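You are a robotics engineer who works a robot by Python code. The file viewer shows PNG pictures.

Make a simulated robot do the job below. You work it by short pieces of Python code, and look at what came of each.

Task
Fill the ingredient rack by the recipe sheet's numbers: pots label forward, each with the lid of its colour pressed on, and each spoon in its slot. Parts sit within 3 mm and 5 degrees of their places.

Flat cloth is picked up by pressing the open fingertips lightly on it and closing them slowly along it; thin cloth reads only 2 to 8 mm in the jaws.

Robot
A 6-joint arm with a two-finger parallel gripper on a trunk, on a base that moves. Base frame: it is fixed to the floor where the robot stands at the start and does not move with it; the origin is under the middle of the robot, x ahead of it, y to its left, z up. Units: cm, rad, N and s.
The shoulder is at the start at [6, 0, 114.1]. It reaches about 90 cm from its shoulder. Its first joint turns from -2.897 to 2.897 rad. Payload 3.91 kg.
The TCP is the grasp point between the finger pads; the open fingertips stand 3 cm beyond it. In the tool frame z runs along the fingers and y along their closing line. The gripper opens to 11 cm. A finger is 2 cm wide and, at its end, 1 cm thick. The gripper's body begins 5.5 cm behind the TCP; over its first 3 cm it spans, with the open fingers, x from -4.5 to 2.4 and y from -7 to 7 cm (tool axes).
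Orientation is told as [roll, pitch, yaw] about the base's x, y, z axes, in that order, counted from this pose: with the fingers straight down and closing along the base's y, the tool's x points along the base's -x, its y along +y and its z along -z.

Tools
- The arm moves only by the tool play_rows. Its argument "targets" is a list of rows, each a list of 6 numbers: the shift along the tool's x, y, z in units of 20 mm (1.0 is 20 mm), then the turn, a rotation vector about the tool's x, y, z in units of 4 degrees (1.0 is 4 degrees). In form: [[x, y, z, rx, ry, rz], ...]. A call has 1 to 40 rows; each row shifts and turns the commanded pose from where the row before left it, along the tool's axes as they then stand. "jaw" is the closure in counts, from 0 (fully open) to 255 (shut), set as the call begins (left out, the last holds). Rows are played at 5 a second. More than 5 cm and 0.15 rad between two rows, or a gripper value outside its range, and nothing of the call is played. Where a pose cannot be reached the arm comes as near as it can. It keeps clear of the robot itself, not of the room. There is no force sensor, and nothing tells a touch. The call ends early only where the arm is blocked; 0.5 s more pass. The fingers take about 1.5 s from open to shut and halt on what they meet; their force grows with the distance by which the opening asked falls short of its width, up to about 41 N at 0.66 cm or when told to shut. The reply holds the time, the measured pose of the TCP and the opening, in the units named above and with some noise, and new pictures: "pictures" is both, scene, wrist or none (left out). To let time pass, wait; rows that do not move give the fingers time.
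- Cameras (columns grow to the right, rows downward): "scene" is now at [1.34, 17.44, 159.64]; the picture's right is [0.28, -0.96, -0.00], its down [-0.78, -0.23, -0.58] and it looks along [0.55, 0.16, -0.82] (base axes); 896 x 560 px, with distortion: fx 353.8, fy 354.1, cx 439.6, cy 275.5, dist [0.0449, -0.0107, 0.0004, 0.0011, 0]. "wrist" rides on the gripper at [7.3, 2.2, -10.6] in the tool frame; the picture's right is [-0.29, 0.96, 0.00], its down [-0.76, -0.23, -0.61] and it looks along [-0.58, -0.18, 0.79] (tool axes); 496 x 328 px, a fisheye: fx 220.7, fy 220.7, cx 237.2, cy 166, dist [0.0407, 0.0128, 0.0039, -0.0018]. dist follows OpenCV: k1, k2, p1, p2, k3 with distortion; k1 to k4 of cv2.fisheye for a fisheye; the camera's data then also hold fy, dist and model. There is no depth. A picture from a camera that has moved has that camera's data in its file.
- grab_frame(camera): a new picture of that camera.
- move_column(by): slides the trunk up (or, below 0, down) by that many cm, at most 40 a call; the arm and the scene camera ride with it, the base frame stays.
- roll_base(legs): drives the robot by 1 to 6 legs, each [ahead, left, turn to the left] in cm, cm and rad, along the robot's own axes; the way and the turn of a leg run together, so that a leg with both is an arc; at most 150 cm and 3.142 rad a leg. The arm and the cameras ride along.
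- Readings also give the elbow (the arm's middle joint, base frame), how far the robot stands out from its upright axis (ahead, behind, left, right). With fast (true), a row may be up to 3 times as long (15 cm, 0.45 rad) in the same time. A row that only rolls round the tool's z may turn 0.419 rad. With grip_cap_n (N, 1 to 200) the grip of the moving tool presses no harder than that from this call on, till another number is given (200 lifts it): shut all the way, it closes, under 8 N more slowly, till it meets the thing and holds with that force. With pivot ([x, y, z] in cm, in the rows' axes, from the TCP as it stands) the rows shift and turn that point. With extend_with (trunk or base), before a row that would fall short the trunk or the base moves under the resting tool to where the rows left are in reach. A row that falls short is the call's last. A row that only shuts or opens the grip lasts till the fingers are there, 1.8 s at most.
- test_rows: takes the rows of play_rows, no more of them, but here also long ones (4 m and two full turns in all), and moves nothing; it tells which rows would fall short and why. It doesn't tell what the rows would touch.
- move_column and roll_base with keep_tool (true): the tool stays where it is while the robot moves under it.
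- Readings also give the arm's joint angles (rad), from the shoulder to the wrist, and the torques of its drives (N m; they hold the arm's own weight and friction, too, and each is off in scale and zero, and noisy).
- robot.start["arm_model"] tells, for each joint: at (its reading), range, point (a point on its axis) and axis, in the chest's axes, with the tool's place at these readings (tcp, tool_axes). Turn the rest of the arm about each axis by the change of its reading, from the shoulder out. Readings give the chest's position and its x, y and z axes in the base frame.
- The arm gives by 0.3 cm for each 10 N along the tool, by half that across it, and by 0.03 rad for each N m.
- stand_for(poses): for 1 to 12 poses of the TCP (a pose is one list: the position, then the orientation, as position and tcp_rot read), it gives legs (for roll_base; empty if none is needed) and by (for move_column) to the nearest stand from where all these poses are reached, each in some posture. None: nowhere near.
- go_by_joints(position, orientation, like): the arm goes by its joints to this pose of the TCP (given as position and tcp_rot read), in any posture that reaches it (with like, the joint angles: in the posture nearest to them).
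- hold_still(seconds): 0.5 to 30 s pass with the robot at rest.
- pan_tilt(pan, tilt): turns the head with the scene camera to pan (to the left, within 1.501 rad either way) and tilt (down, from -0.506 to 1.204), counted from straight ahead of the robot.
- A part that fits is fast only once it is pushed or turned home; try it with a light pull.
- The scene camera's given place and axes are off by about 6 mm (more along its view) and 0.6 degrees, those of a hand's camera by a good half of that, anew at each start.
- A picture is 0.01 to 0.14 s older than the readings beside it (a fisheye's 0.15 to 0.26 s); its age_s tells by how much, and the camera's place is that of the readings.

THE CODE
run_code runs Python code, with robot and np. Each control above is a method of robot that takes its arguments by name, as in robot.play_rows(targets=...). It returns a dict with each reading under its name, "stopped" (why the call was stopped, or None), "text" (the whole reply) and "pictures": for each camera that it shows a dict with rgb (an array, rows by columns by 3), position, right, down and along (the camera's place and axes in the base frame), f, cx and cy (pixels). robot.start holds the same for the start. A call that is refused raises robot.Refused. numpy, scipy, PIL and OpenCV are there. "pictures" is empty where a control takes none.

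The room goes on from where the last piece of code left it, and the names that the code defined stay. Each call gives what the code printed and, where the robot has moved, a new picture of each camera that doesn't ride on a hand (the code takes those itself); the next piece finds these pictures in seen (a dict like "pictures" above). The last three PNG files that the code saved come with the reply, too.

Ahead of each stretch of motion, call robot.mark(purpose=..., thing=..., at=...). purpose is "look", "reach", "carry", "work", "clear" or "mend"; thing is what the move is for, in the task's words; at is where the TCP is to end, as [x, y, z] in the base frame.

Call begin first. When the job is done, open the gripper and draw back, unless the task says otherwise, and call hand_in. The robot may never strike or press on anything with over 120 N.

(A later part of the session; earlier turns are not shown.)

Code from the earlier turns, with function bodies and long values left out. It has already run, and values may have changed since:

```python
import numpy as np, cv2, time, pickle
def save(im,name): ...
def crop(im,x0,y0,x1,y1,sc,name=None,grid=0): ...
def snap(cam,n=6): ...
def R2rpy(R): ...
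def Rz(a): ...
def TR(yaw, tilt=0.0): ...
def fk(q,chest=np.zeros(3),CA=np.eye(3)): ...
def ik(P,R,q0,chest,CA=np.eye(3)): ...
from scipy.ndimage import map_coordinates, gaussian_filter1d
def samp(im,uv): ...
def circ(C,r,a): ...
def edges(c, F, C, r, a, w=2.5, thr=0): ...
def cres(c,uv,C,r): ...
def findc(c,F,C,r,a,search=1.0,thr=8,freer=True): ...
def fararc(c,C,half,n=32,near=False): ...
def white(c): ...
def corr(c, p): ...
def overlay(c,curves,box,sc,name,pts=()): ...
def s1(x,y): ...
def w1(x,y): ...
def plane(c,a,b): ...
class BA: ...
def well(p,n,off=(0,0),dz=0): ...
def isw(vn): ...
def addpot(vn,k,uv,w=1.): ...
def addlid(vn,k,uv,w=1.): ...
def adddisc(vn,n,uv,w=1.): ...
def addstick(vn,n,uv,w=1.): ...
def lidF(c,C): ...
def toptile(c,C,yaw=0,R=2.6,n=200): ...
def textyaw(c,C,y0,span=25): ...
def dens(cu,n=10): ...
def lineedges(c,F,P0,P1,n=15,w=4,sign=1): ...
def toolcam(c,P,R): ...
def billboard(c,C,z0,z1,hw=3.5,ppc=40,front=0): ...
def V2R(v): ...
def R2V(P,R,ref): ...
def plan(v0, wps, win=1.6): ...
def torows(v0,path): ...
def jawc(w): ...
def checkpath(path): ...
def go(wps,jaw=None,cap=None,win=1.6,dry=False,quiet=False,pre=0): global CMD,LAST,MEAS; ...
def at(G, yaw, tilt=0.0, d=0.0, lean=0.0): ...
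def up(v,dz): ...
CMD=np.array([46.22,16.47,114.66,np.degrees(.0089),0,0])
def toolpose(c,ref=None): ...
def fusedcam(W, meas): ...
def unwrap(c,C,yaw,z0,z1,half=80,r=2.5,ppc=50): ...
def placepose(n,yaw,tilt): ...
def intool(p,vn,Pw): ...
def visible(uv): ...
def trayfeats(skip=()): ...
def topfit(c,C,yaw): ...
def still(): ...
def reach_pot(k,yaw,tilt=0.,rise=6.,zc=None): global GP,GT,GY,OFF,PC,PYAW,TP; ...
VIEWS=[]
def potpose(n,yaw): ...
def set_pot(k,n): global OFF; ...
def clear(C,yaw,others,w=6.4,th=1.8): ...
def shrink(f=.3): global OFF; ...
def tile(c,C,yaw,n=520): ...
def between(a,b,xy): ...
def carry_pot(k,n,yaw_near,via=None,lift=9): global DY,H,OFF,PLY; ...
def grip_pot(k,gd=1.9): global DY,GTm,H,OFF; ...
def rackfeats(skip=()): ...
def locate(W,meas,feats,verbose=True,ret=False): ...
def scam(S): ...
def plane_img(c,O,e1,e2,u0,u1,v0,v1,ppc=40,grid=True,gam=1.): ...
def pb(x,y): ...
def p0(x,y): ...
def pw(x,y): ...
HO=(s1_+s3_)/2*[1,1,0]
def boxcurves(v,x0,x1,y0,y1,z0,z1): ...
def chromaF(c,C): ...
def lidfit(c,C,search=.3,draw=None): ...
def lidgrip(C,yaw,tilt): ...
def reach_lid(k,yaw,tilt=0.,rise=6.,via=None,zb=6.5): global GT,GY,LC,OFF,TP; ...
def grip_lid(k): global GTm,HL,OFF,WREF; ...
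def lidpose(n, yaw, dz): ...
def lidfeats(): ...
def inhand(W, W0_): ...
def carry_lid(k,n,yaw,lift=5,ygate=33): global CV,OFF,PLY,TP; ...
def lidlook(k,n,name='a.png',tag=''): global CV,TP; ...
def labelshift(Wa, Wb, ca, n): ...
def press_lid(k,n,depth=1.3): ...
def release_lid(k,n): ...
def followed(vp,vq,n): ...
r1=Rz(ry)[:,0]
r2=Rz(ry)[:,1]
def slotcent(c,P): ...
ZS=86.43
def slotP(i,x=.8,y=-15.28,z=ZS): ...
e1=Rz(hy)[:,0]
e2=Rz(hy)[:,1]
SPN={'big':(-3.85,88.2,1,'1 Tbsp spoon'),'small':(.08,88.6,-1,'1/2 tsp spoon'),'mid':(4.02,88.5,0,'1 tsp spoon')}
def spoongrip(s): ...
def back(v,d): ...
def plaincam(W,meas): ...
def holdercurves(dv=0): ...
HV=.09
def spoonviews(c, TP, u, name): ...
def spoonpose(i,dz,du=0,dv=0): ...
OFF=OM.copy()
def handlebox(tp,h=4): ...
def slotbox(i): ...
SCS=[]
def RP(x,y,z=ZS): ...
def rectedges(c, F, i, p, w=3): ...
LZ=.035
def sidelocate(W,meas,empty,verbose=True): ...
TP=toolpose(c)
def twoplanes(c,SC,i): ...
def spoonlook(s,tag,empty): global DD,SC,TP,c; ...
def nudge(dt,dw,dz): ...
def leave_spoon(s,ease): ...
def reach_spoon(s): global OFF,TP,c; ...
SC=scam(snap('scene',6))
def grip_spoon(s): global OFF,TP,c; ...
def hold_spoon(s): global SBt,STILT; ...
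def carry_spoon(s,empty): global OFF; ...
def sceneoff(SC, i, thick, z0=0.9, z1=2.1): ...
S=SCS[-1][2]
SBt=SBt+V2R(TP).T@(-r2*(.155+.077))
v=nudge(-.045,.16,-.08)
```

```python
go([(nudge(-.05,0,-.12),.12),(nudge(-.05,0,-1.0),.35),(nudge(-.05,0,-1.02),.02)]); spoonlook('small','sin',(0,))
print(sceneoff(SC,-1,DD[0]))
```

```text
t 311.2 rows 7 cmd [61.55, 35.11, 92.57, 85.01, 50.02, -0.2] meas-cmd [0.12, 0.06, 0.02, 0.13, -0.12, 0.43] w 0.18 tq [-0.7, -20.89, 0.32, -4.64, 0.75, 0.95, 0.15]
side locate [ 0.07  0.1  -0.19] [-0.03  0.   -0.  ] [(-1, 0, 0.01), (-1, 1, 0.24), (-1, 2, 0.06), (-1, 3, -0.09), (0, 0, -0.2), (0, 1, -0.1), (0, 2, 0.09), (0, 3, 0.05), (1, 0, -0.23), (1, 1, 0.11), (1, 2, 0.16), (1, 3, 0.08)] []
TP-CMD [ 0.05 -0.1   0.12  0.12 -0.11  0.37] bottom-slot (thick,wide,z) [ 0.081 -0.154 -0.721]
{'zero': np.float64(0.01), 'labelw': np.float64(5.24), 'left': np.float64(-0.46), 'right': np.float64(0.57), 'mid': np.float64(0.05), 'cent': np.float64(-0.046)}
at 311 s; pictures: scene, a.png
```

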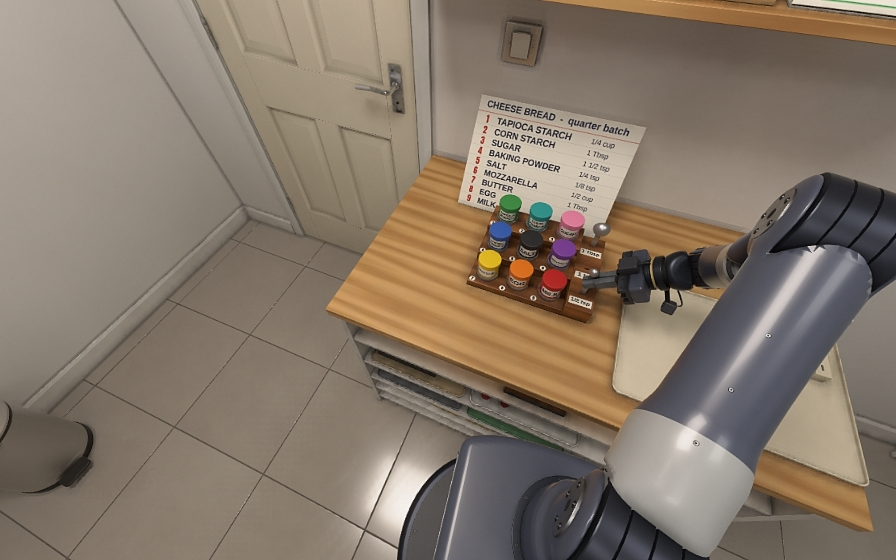

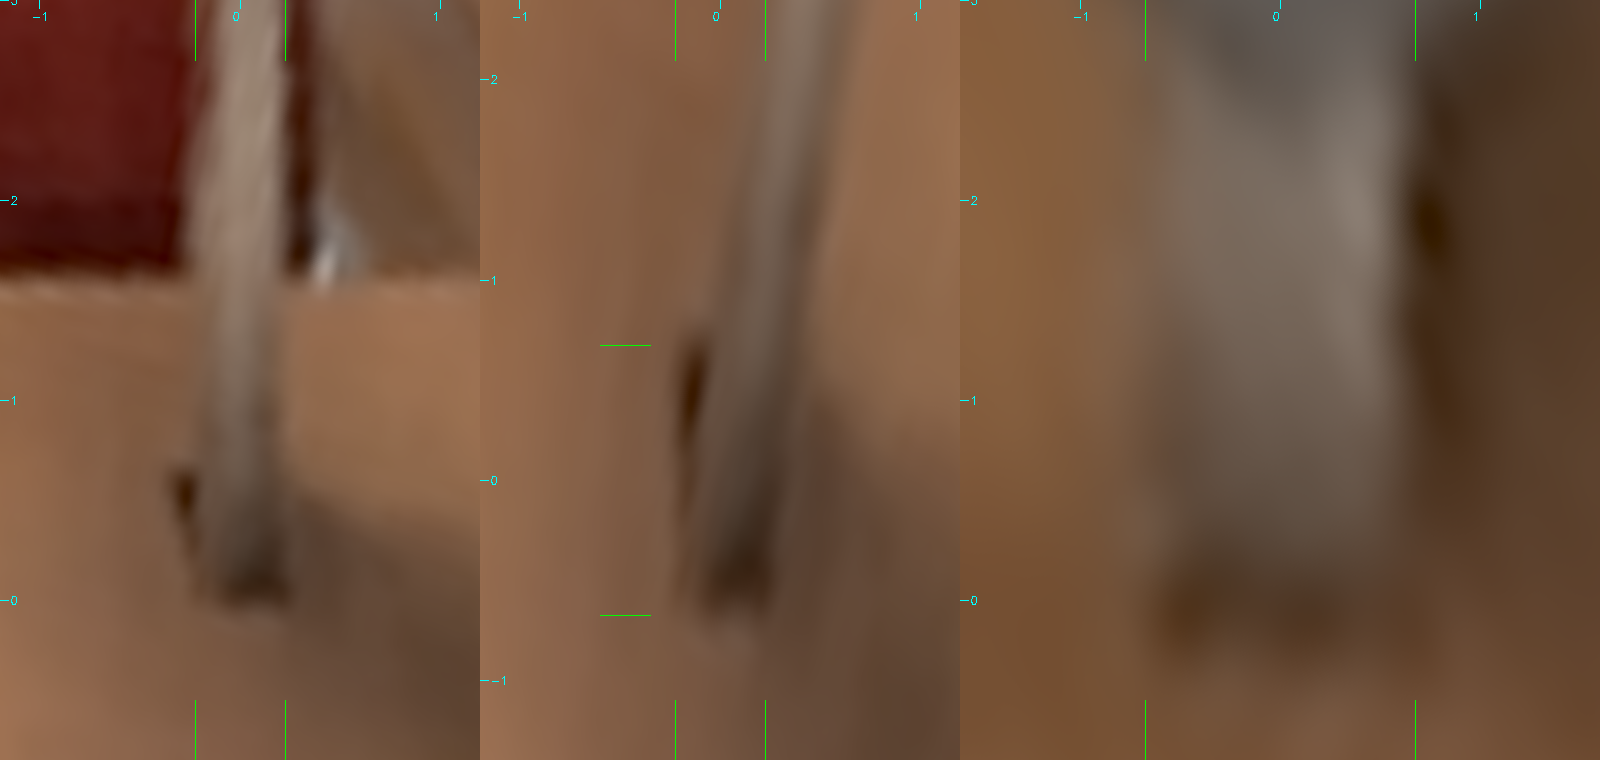

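```python
robot.mark(purpose='work',thing='1/2 tsp spoon, push home in its slot',at=up(CMD,-2.4)[:3].round(1).tolist())
go([(nudge(-.02,0,-2.0),.6),(nudge(-.02,0,-2.9),.25),(nudge(-.02,0,-2.92),.02)]); spoonlook('small','sdown',(0,))
```

```text
t 313.3 rows 10 cmd [61.53, 35.11, 89.65, 85.01, 50.02, -0.2] meas-cmd [0.02, -0.03, 0.48, 0.31, 0.57, 0.66] w 0.18 tq [-0.09, -15.31, 0.23, -2.5, -0.97, -1.34, 0.16]
side locate [ 0.06  0.09 -0.15] [ 0.01 -0.02  0.07] [(-1, 0, 0.05), (-1, 1, 0.24), (-1, 2, -0.13), (-1, 3, 0.09), (0, 0, -0.24), (0, 1, 0.01), (0, 2, -0.06), (0, 3, -0.1), (1, 0, -0.08), (1, 1, 0.14), (1, 2, 0.1), (1, 3, 0.31)] [[-0.22, -0.04]]
TP-CMD [-0.01 -0.19  0.6   0.19  0.51  0.52] bottom-slot (thick,wide,z) [ 0.019 -0.173 -3.154]
at 313 s; pictures: scene, a.png
```

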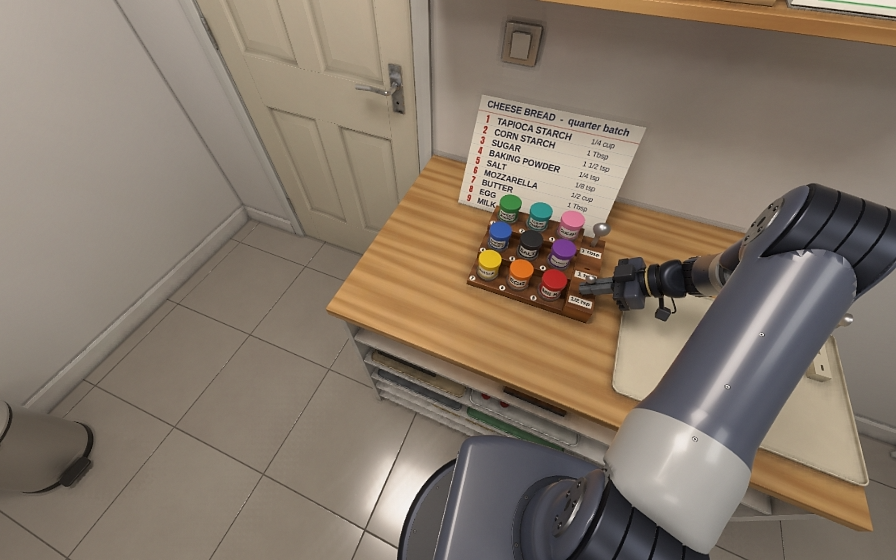

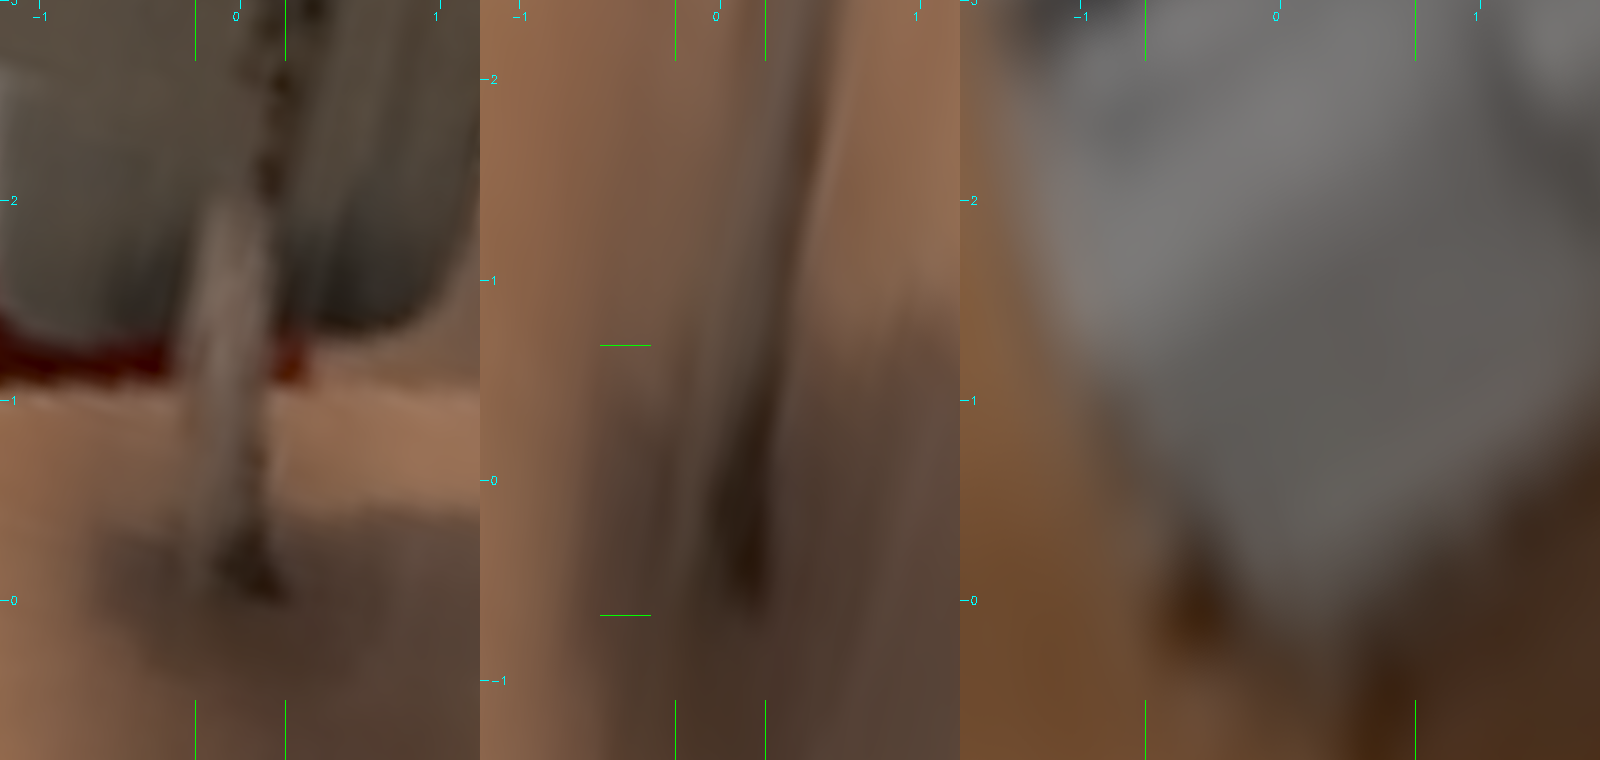

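```python
leave_spoon('small',.45)
print(spoongrip('mid'), CMD)
```

```text
t 315.1 rows 1 cmd [61.53, 35.11, 90.1, 85.01, 50.02, -0.2] meas-cmd [-0.11, -0.02, -0.02, -0.21, 0.23, 0.09] w 5.25 tq [0.25, -21.48, 0.26, -4.88, 0.59, 0.76, 0.12]
[ 65.36054195 -13.36986364  89.5677146   -5.7         50.
   0.        ] [61.52799684 35.10832652 90.09538624 85.00724574 50.01981566 -0.2       ]
at 315 s; pictures: scene, c.png
```

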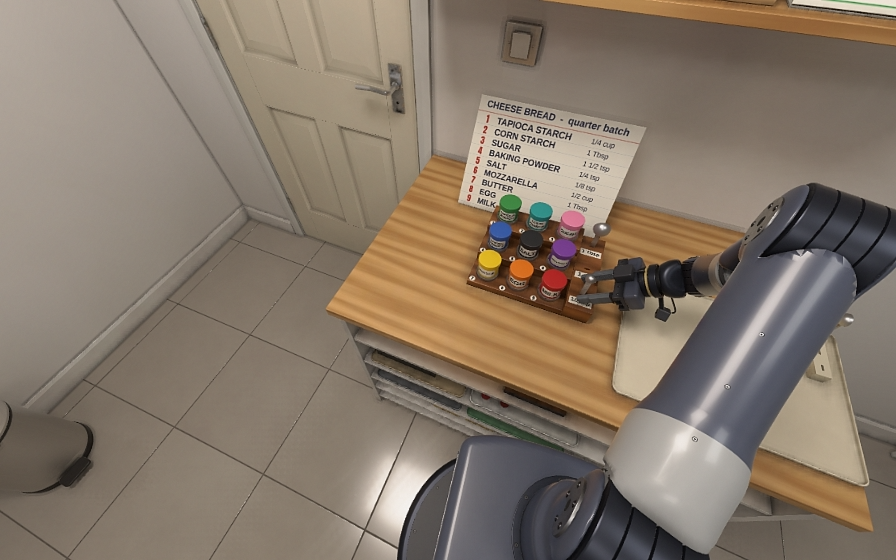

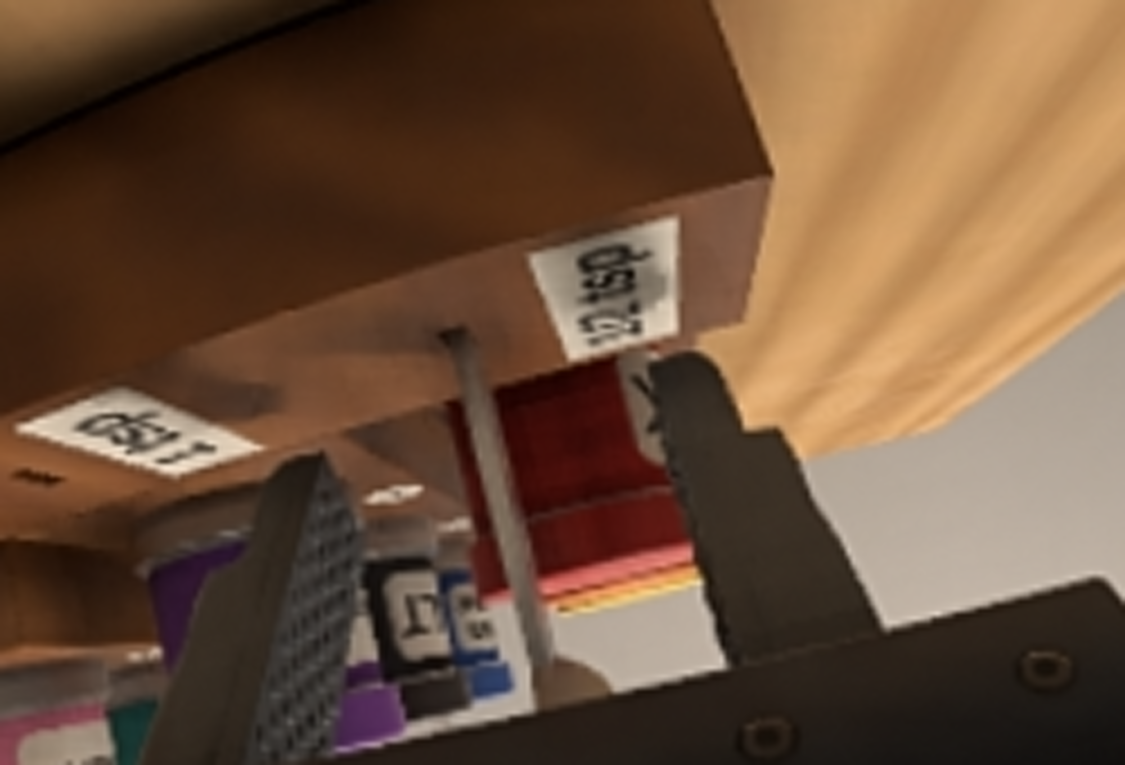

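```python
reach_spoon('mid')
```

```text
t 320.1 rows 20 cmd [62.83, -13.15, 91.78, -5.5, 50.05, 0.15] meas-cmd [-0.04, 0.09, -0.09, -0.46, 0.37, -0.32] w 5.25 tq [-0.31, -25.53, 0.38, -6.63, 0.65, 0.12, 0.13]
[-0.03  0.04 -0.13 -0.49  0.31 -0.44]
at 320 s; pictures: scene, a.png
```

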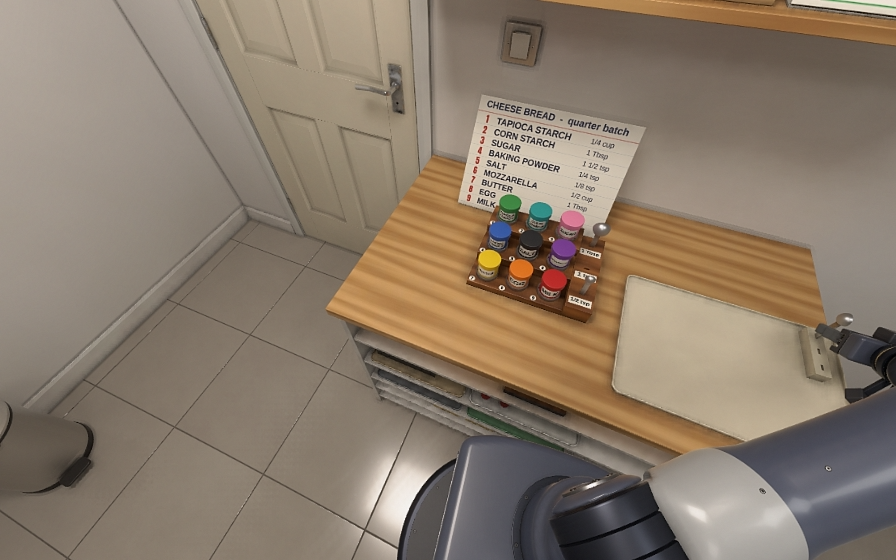

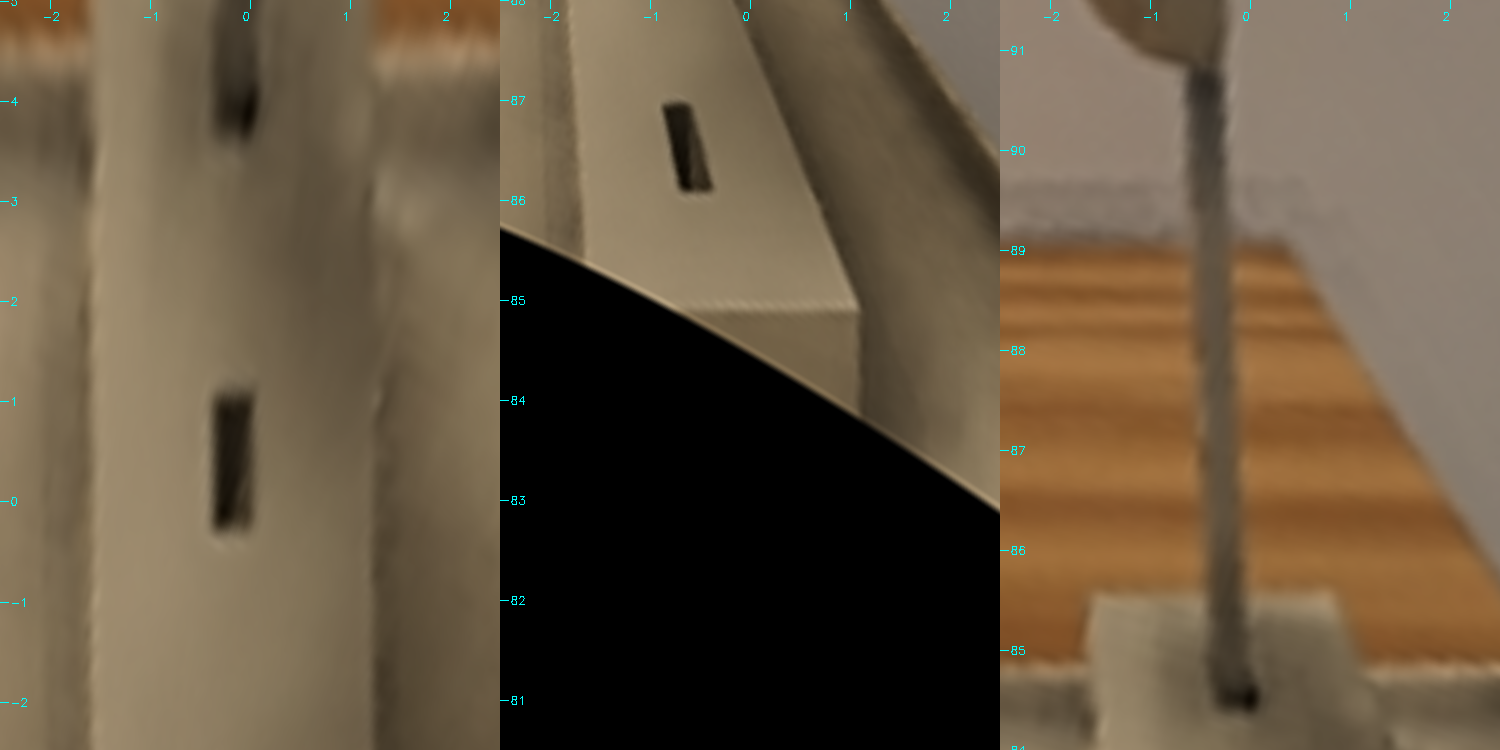

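```python
grip_spoon('mid')
```

```text
t 321.5 rows 6 cmd [65.48, -13.44, 89.66, -5.15, 50.0, 0.5] meas-cmd [-0.24, 0.08, -0.16, -0.41, 0.36, -0.21] w 3.57 tq [-0.31, -25.48, 0.33, -7.34, 0.67, 0.04, 0.15]
[-0.18  0.04 -0.2  -0.37  0.32 -0.23]
t 322.5 rows 2 cmd [65.48, -13.44, 89.66, -5.15, 50.0, 0.5] meas-cmd [-0.11, 0.05, -0.13, -0.41, 0.36, -0.21] w 0.2 tq [-0.06, -25.8, 0.26, -7.11, 0.6, 0.13, 0.15]
[-0.09  0.03 -0.19 -0.4   0.3  -0.27]
at 323 s; pictures: scene, a.png
```

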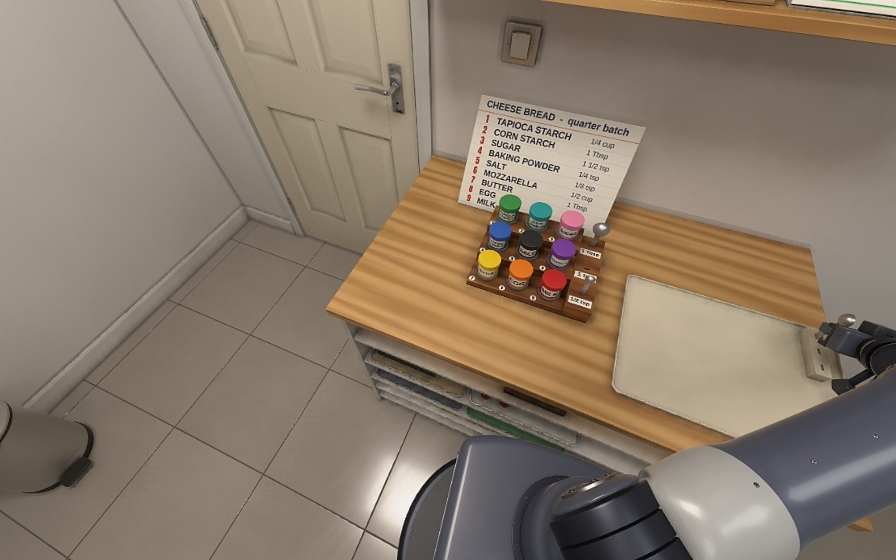

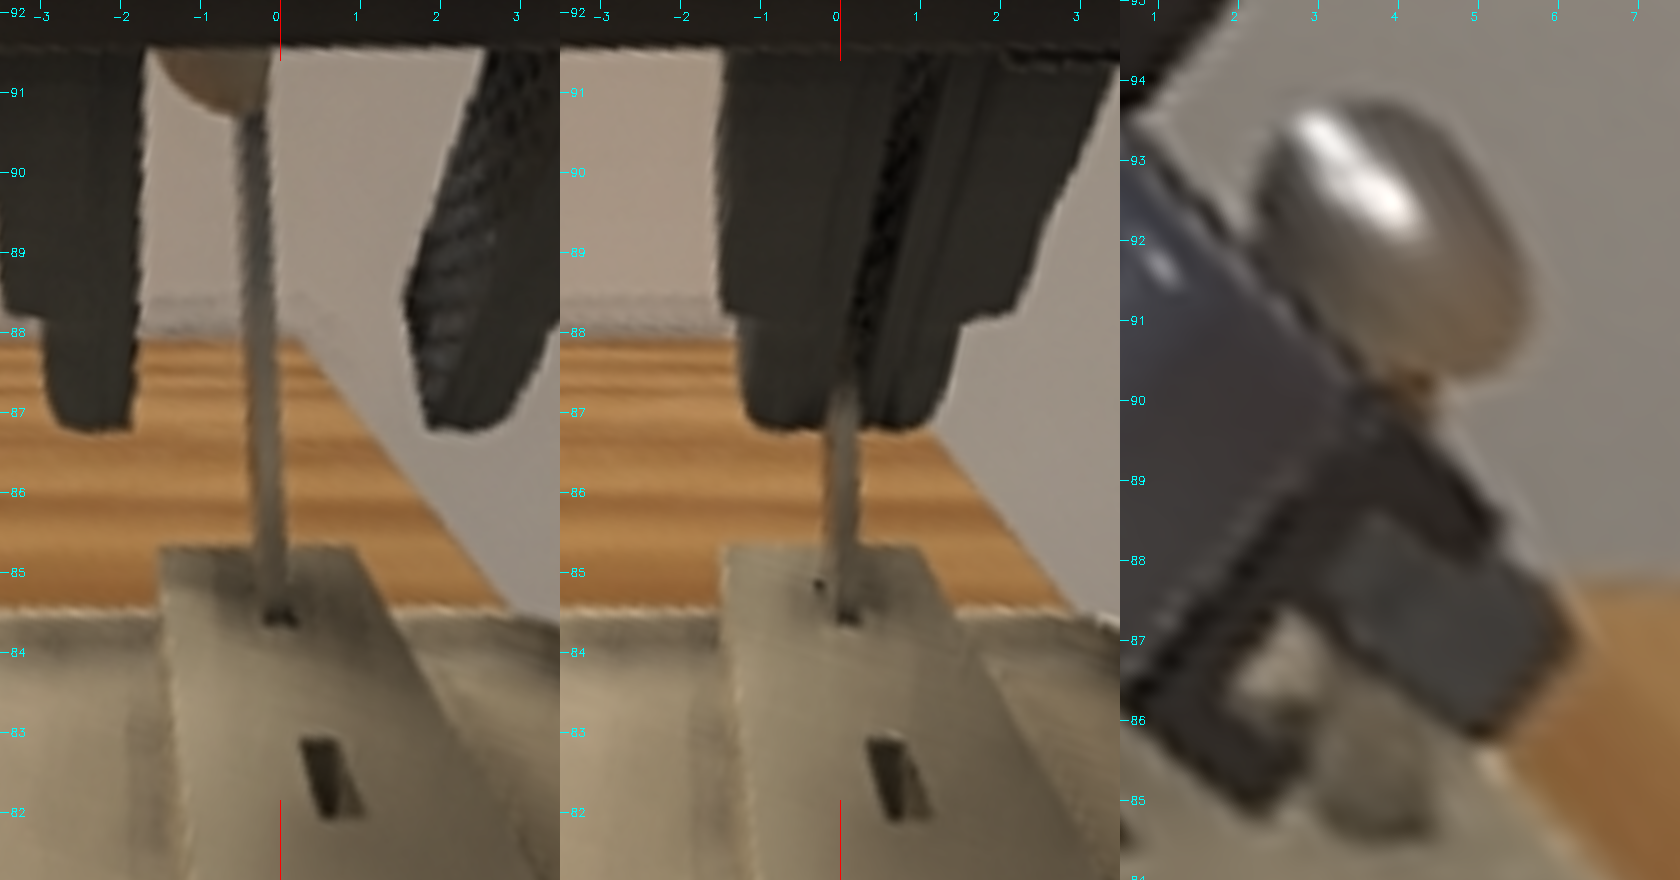

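```python
s='mid'; i=0; hold_spoon(s); OFF=np.array([-.04,-.08,.12,.2,.05,.25]); h=spoonpose(i,.42,du=.1)-OFF; print(h)
robot.mark(purpose='carry',thing=SPN[s][3]+' to its slot',at=spoonpose(i,-3)[:3].round(1).tolist())
go([(up(CMD,2.6),1.),(up(CMD,7),2.5),(up(h,3),4.5),(h,1.1),(up(h,-.03),.015)])
spoonlook(s,'sover',())
print(sceneoff(SC,0,DD[0]))
```

```text
bottom in tool [4.34 0.06 5.62]
[69.54409069 34.34469655 93.65435023 85.00724574 50.26294382 -0.25      ]
t 327.5 rows 22 cmd [69.54, 34.34, 93.62, 85.01, 50.26, -0.25] meas-cmd [0.03, 0.21, 0.16, 0.25, 0.04, 0.36] w 0.2 tq [0.5, -24.11, 0.21, -6.52, 0.72, 0.71, 0.17]
side locate [-0.07  0.05 -0.23] [ 0.01 -0.02  0.01] [(-1, 0, -0.02), (-1, 1, 0.24), (-1, 2, 0.12), (-1, 3, -0.0), (0, 0, -0.1), (0, 1, 0.11), (0, 2, 0.19), (0, 3, -0.0), (1, 0, -0.21), (1, 1, -0.02), (1, 2, 0.2), (1, 3, -0.04)] []
TP-CMD [-0.01 -0.08  0.12  0.25 -0.05  0.3 ] bottom-slot (thick,wide,z) [0.034 0.09  0.385]
{'zero': np.float64(0.02), 'labelw': np.float64(5.22), 'left': np.float64(-0.7), 'right': np.float64(0.54), 'mid': np.float64(-0.095), 'cent': np.float64(-0.071)}
at 328 s; pictures: scene, a.png
```

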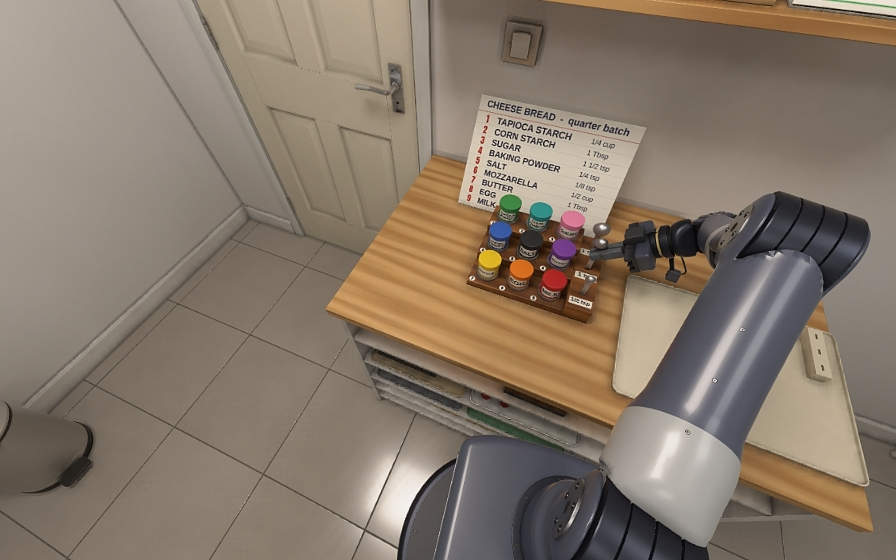

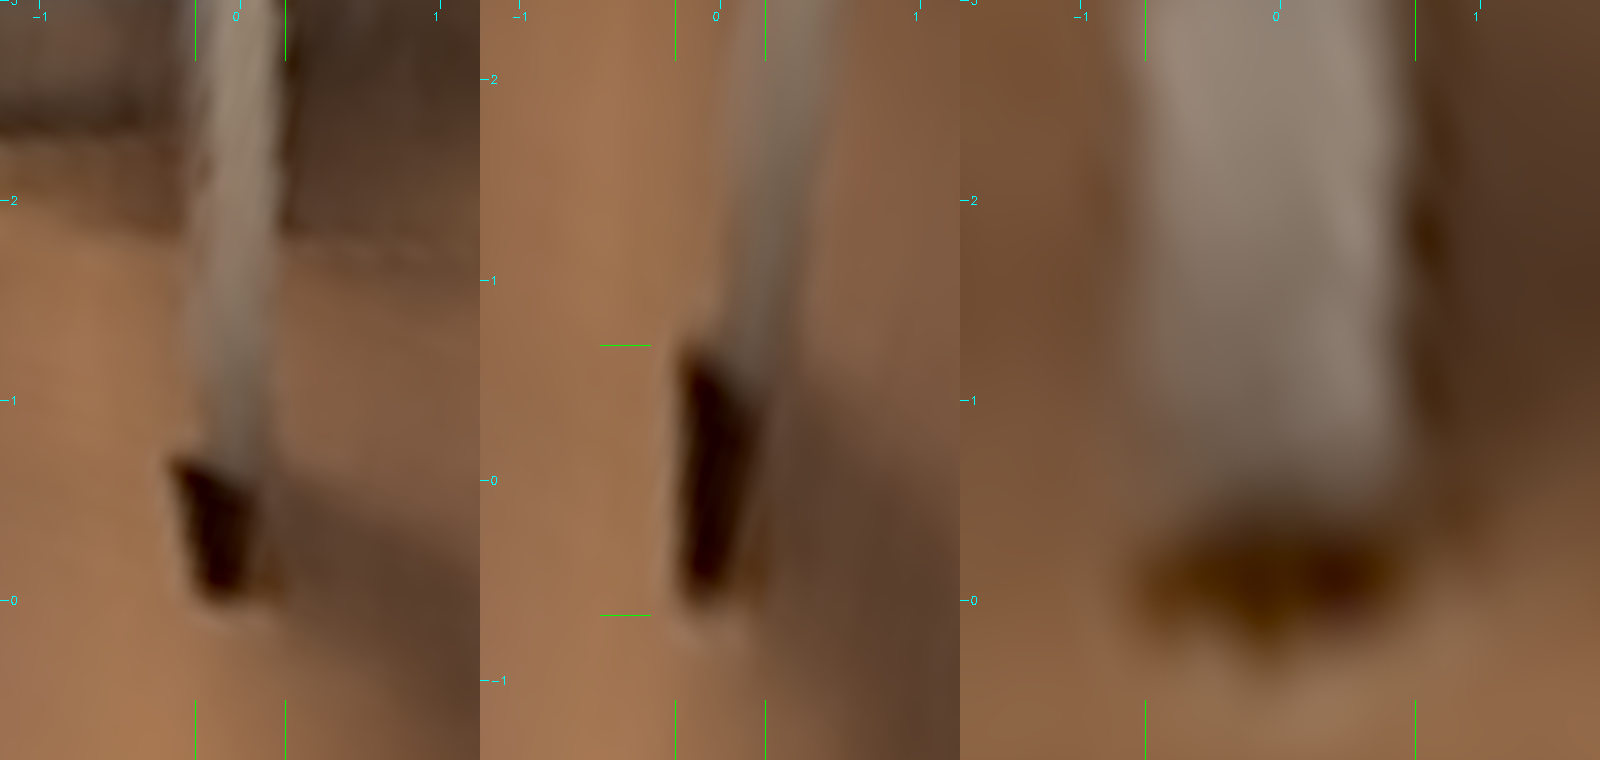

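```python
go([(nudge(-.03,-.05,-.18),.18),(nudge(-.03,-.05,-1.1),.35),(nudge(-.03,-.05,-1.12),.02)]); spoonlook('mid','sin',())
print(sceneoff(SC,0,DD[0]))
```

```text
t 329.0 rows 7 cmd [69.51, 34.3, 92.5, 85.01, 50.26, -0.25] meas-cmd [0.04, 0.07, 0.17, 0.25, 0.04, 0.36] w 0.2 tq [-0.22, -23.94, 0.39, -6.18, 0.71, 0.53, 0.2]
side locate [ 0.06  0.05 -0.25] [0.01 0.01 0.05] [(-1, 0, -0.0), (-1, 1, 0.25), (-1, 2, 0.09), (-1, 3, -0.08), (0, 0, -0.18), (0, 1, 0.14), (0, 2, 0.14), (0, 3, 0.04), (1, 0, -0.22), (1, 1, -0.03), (1, 2, 0.21), (1, 3, 0.12)] []
TP-CMD [-0.05 -0.18  0.19  0.2  -0.01  0.27] bottom-slot (thick,wide,z) [-0.033 -0.06  -0.661]
{'zero': np.float64(0.02), 'labelw': np.float64(5.22), 'left': np.float64(-0.68), 'right': np.float64(0.59), 'mid': np.float64(-0.065), 'cent': np.float64(-0.104)}
at 329 s; pictures: scene, a.png
```

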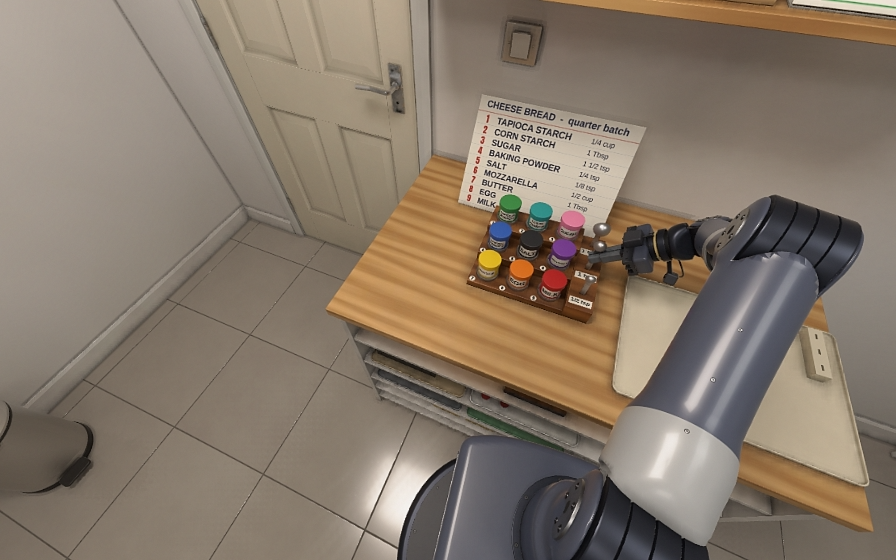

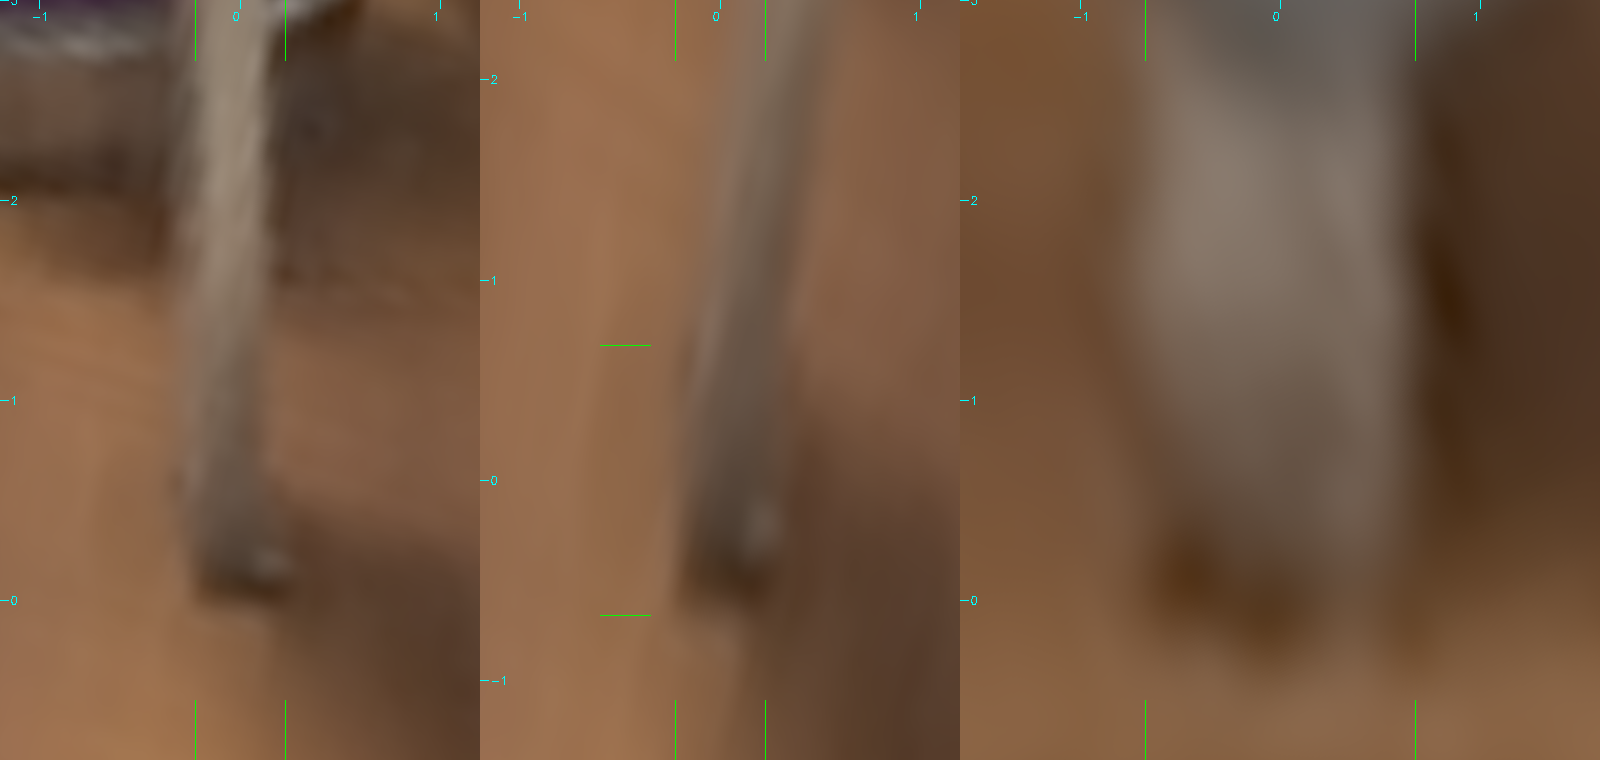

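```python
robot.mark(purpose='work',thing='1 tsp spoon, push home in its slot',at=up(CMD,-2.4)[:3].round(1).tolist())
go([(nudge(.02,.04,-2.0),.6),(nudge(.02,.04,-2.9),.25),(nudge(.02,.04,-2.92),.02)]); spoonlook('mid','sdown',())
```

```text
t 331.1 rows 10 cmd [69.53, 34.34, 89.58, 85.01, 50.26, -0.25] meas-cmd [0.02, 0.1, 0.55, 0.13, 0.33, 0.14] w 0.2 tq [-0.25, -17.5, 0.38, -3.92, -0.82, -1.4, 0.02]
side locate [ 0.01  0.08 -0.17] [-0.05  0.02 -0.06] [(-1, 0, -0.13), (-1, 1, 0.18), (-1, 2, 0.23), (-1, 3, -0.07), (0, 0, -0.08), (0, 1, 0.18), (0, 2, 0.03), (0, 3, -0.0), (1, 0, -0.3), (1, 1, -0.05), (1, 2, 0.14), (1, 3, 0.14)] []
TP-CMD [-0.   -0.17  0.67  0.25  0.32  0.27] bottom-slot (thick,wide,z) [ 0.036  0.031 -3.095]
at 331 s; pictures: scene, a.png
```

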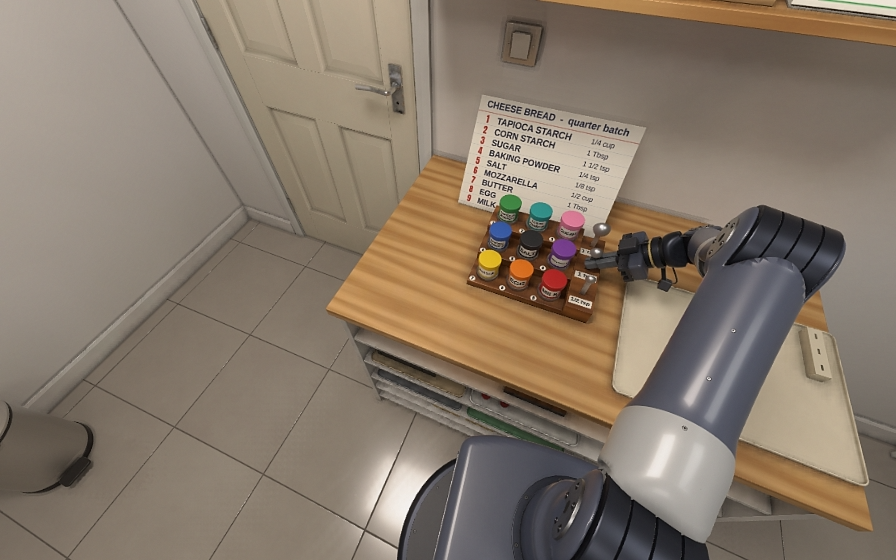

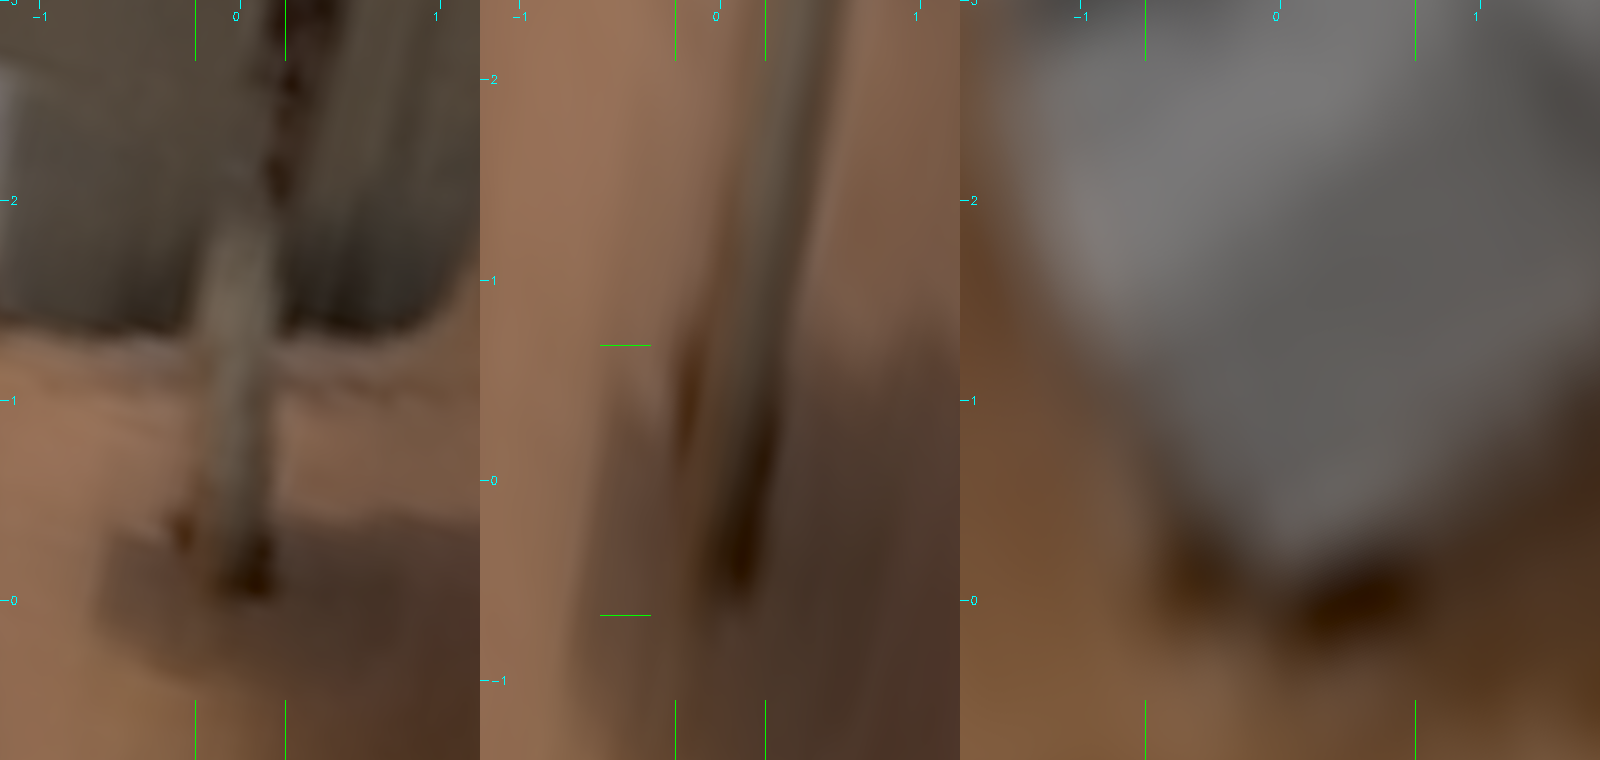

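```python
leave_spoon('mid',.5)
```

```text
t 332.8 rows 1 cmd [69.53, 34.34, 90.08, 85.01, 50.26, -0.25] meas-cmd [-0.05, 0.11, 0.21, 0.02, -0.01, 0.19] w 5.25 tq [0.04, -24.29, 0.24, -5.98, 0.75, 0.64, 0.15]
at 333 s; pictures: scene, c.png
```

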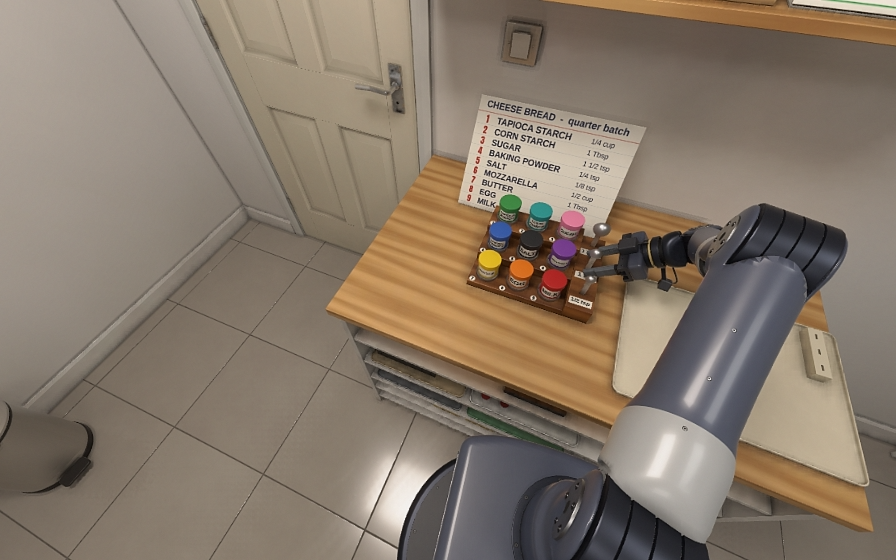

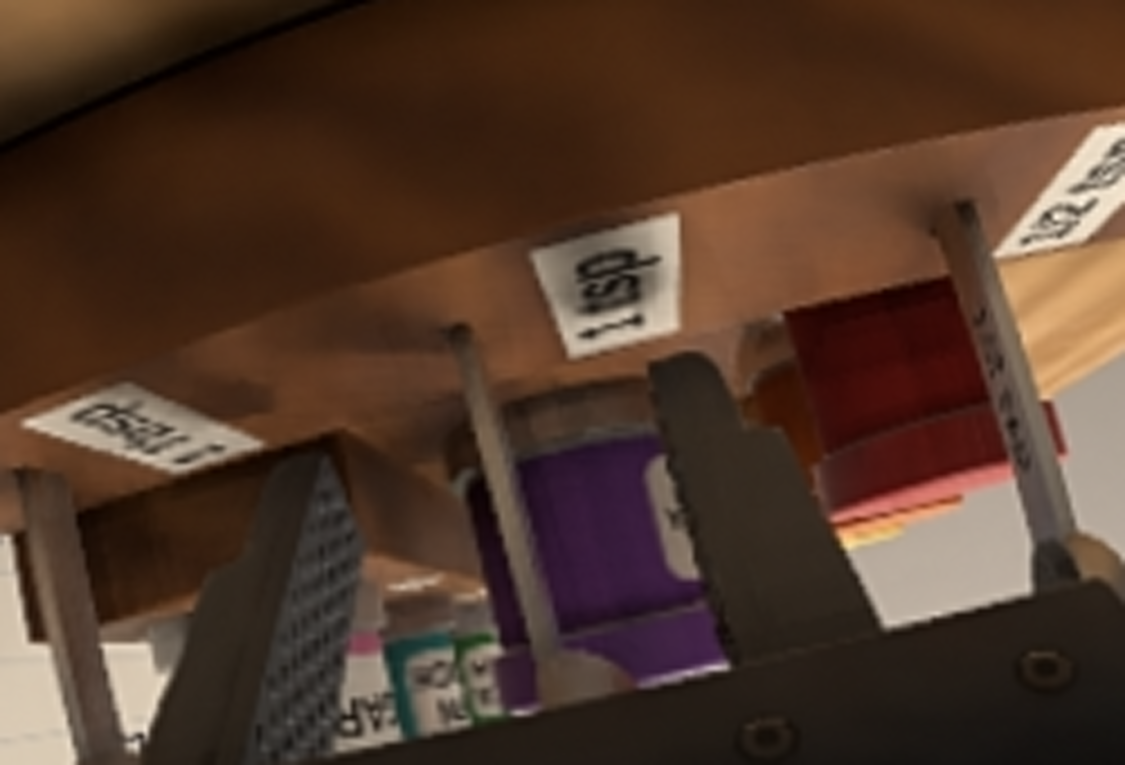

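```python
p1=back(CMD,8); p2=up(back(CMD,16),2)
robot.mark(purpose='clear',thing='ingredient rack',at=p2[:3].round(1).tolist())
go([(p1,2.2)])
go([(p2,2.2)],jaw=0)
W=snap('wrist',8); S=snap('scene',10)
crop(S['rgb'],455,180,635,330,7,'a.png')
save(cv2.resize(np.ascontiguousarray(W['rgb'][::-1,::-1]),None,fx=3,fy=3,interpolation=cv2.INTER_CUBIC),'b.png')
```

```text
t 334.3 rows 6 cmd [69.03, 28.2, 95.2, 85.01, 50.26, -0.25] meas-cmd [0.14, -0.01, 0.05, 0.02, -0.01, 0.19] w 5.25 tq [-0.17, -24.4, 0.39, -6.26, 0.8, 0.66, 0.19]
t 336.1 rows 6 cmd [68.53, 22.07, 102.31, 85.01, 50.26, -0.25] meas-cmd [-0.13, -0.02, 0.16, -0.15, -0.07, -0.09] w 10.99 tq [0.1, -24.01, 0.37, -6.92, 0.79, 0.64, 0.22]
at 336 s; pictures: scene, a.png, b.png
```

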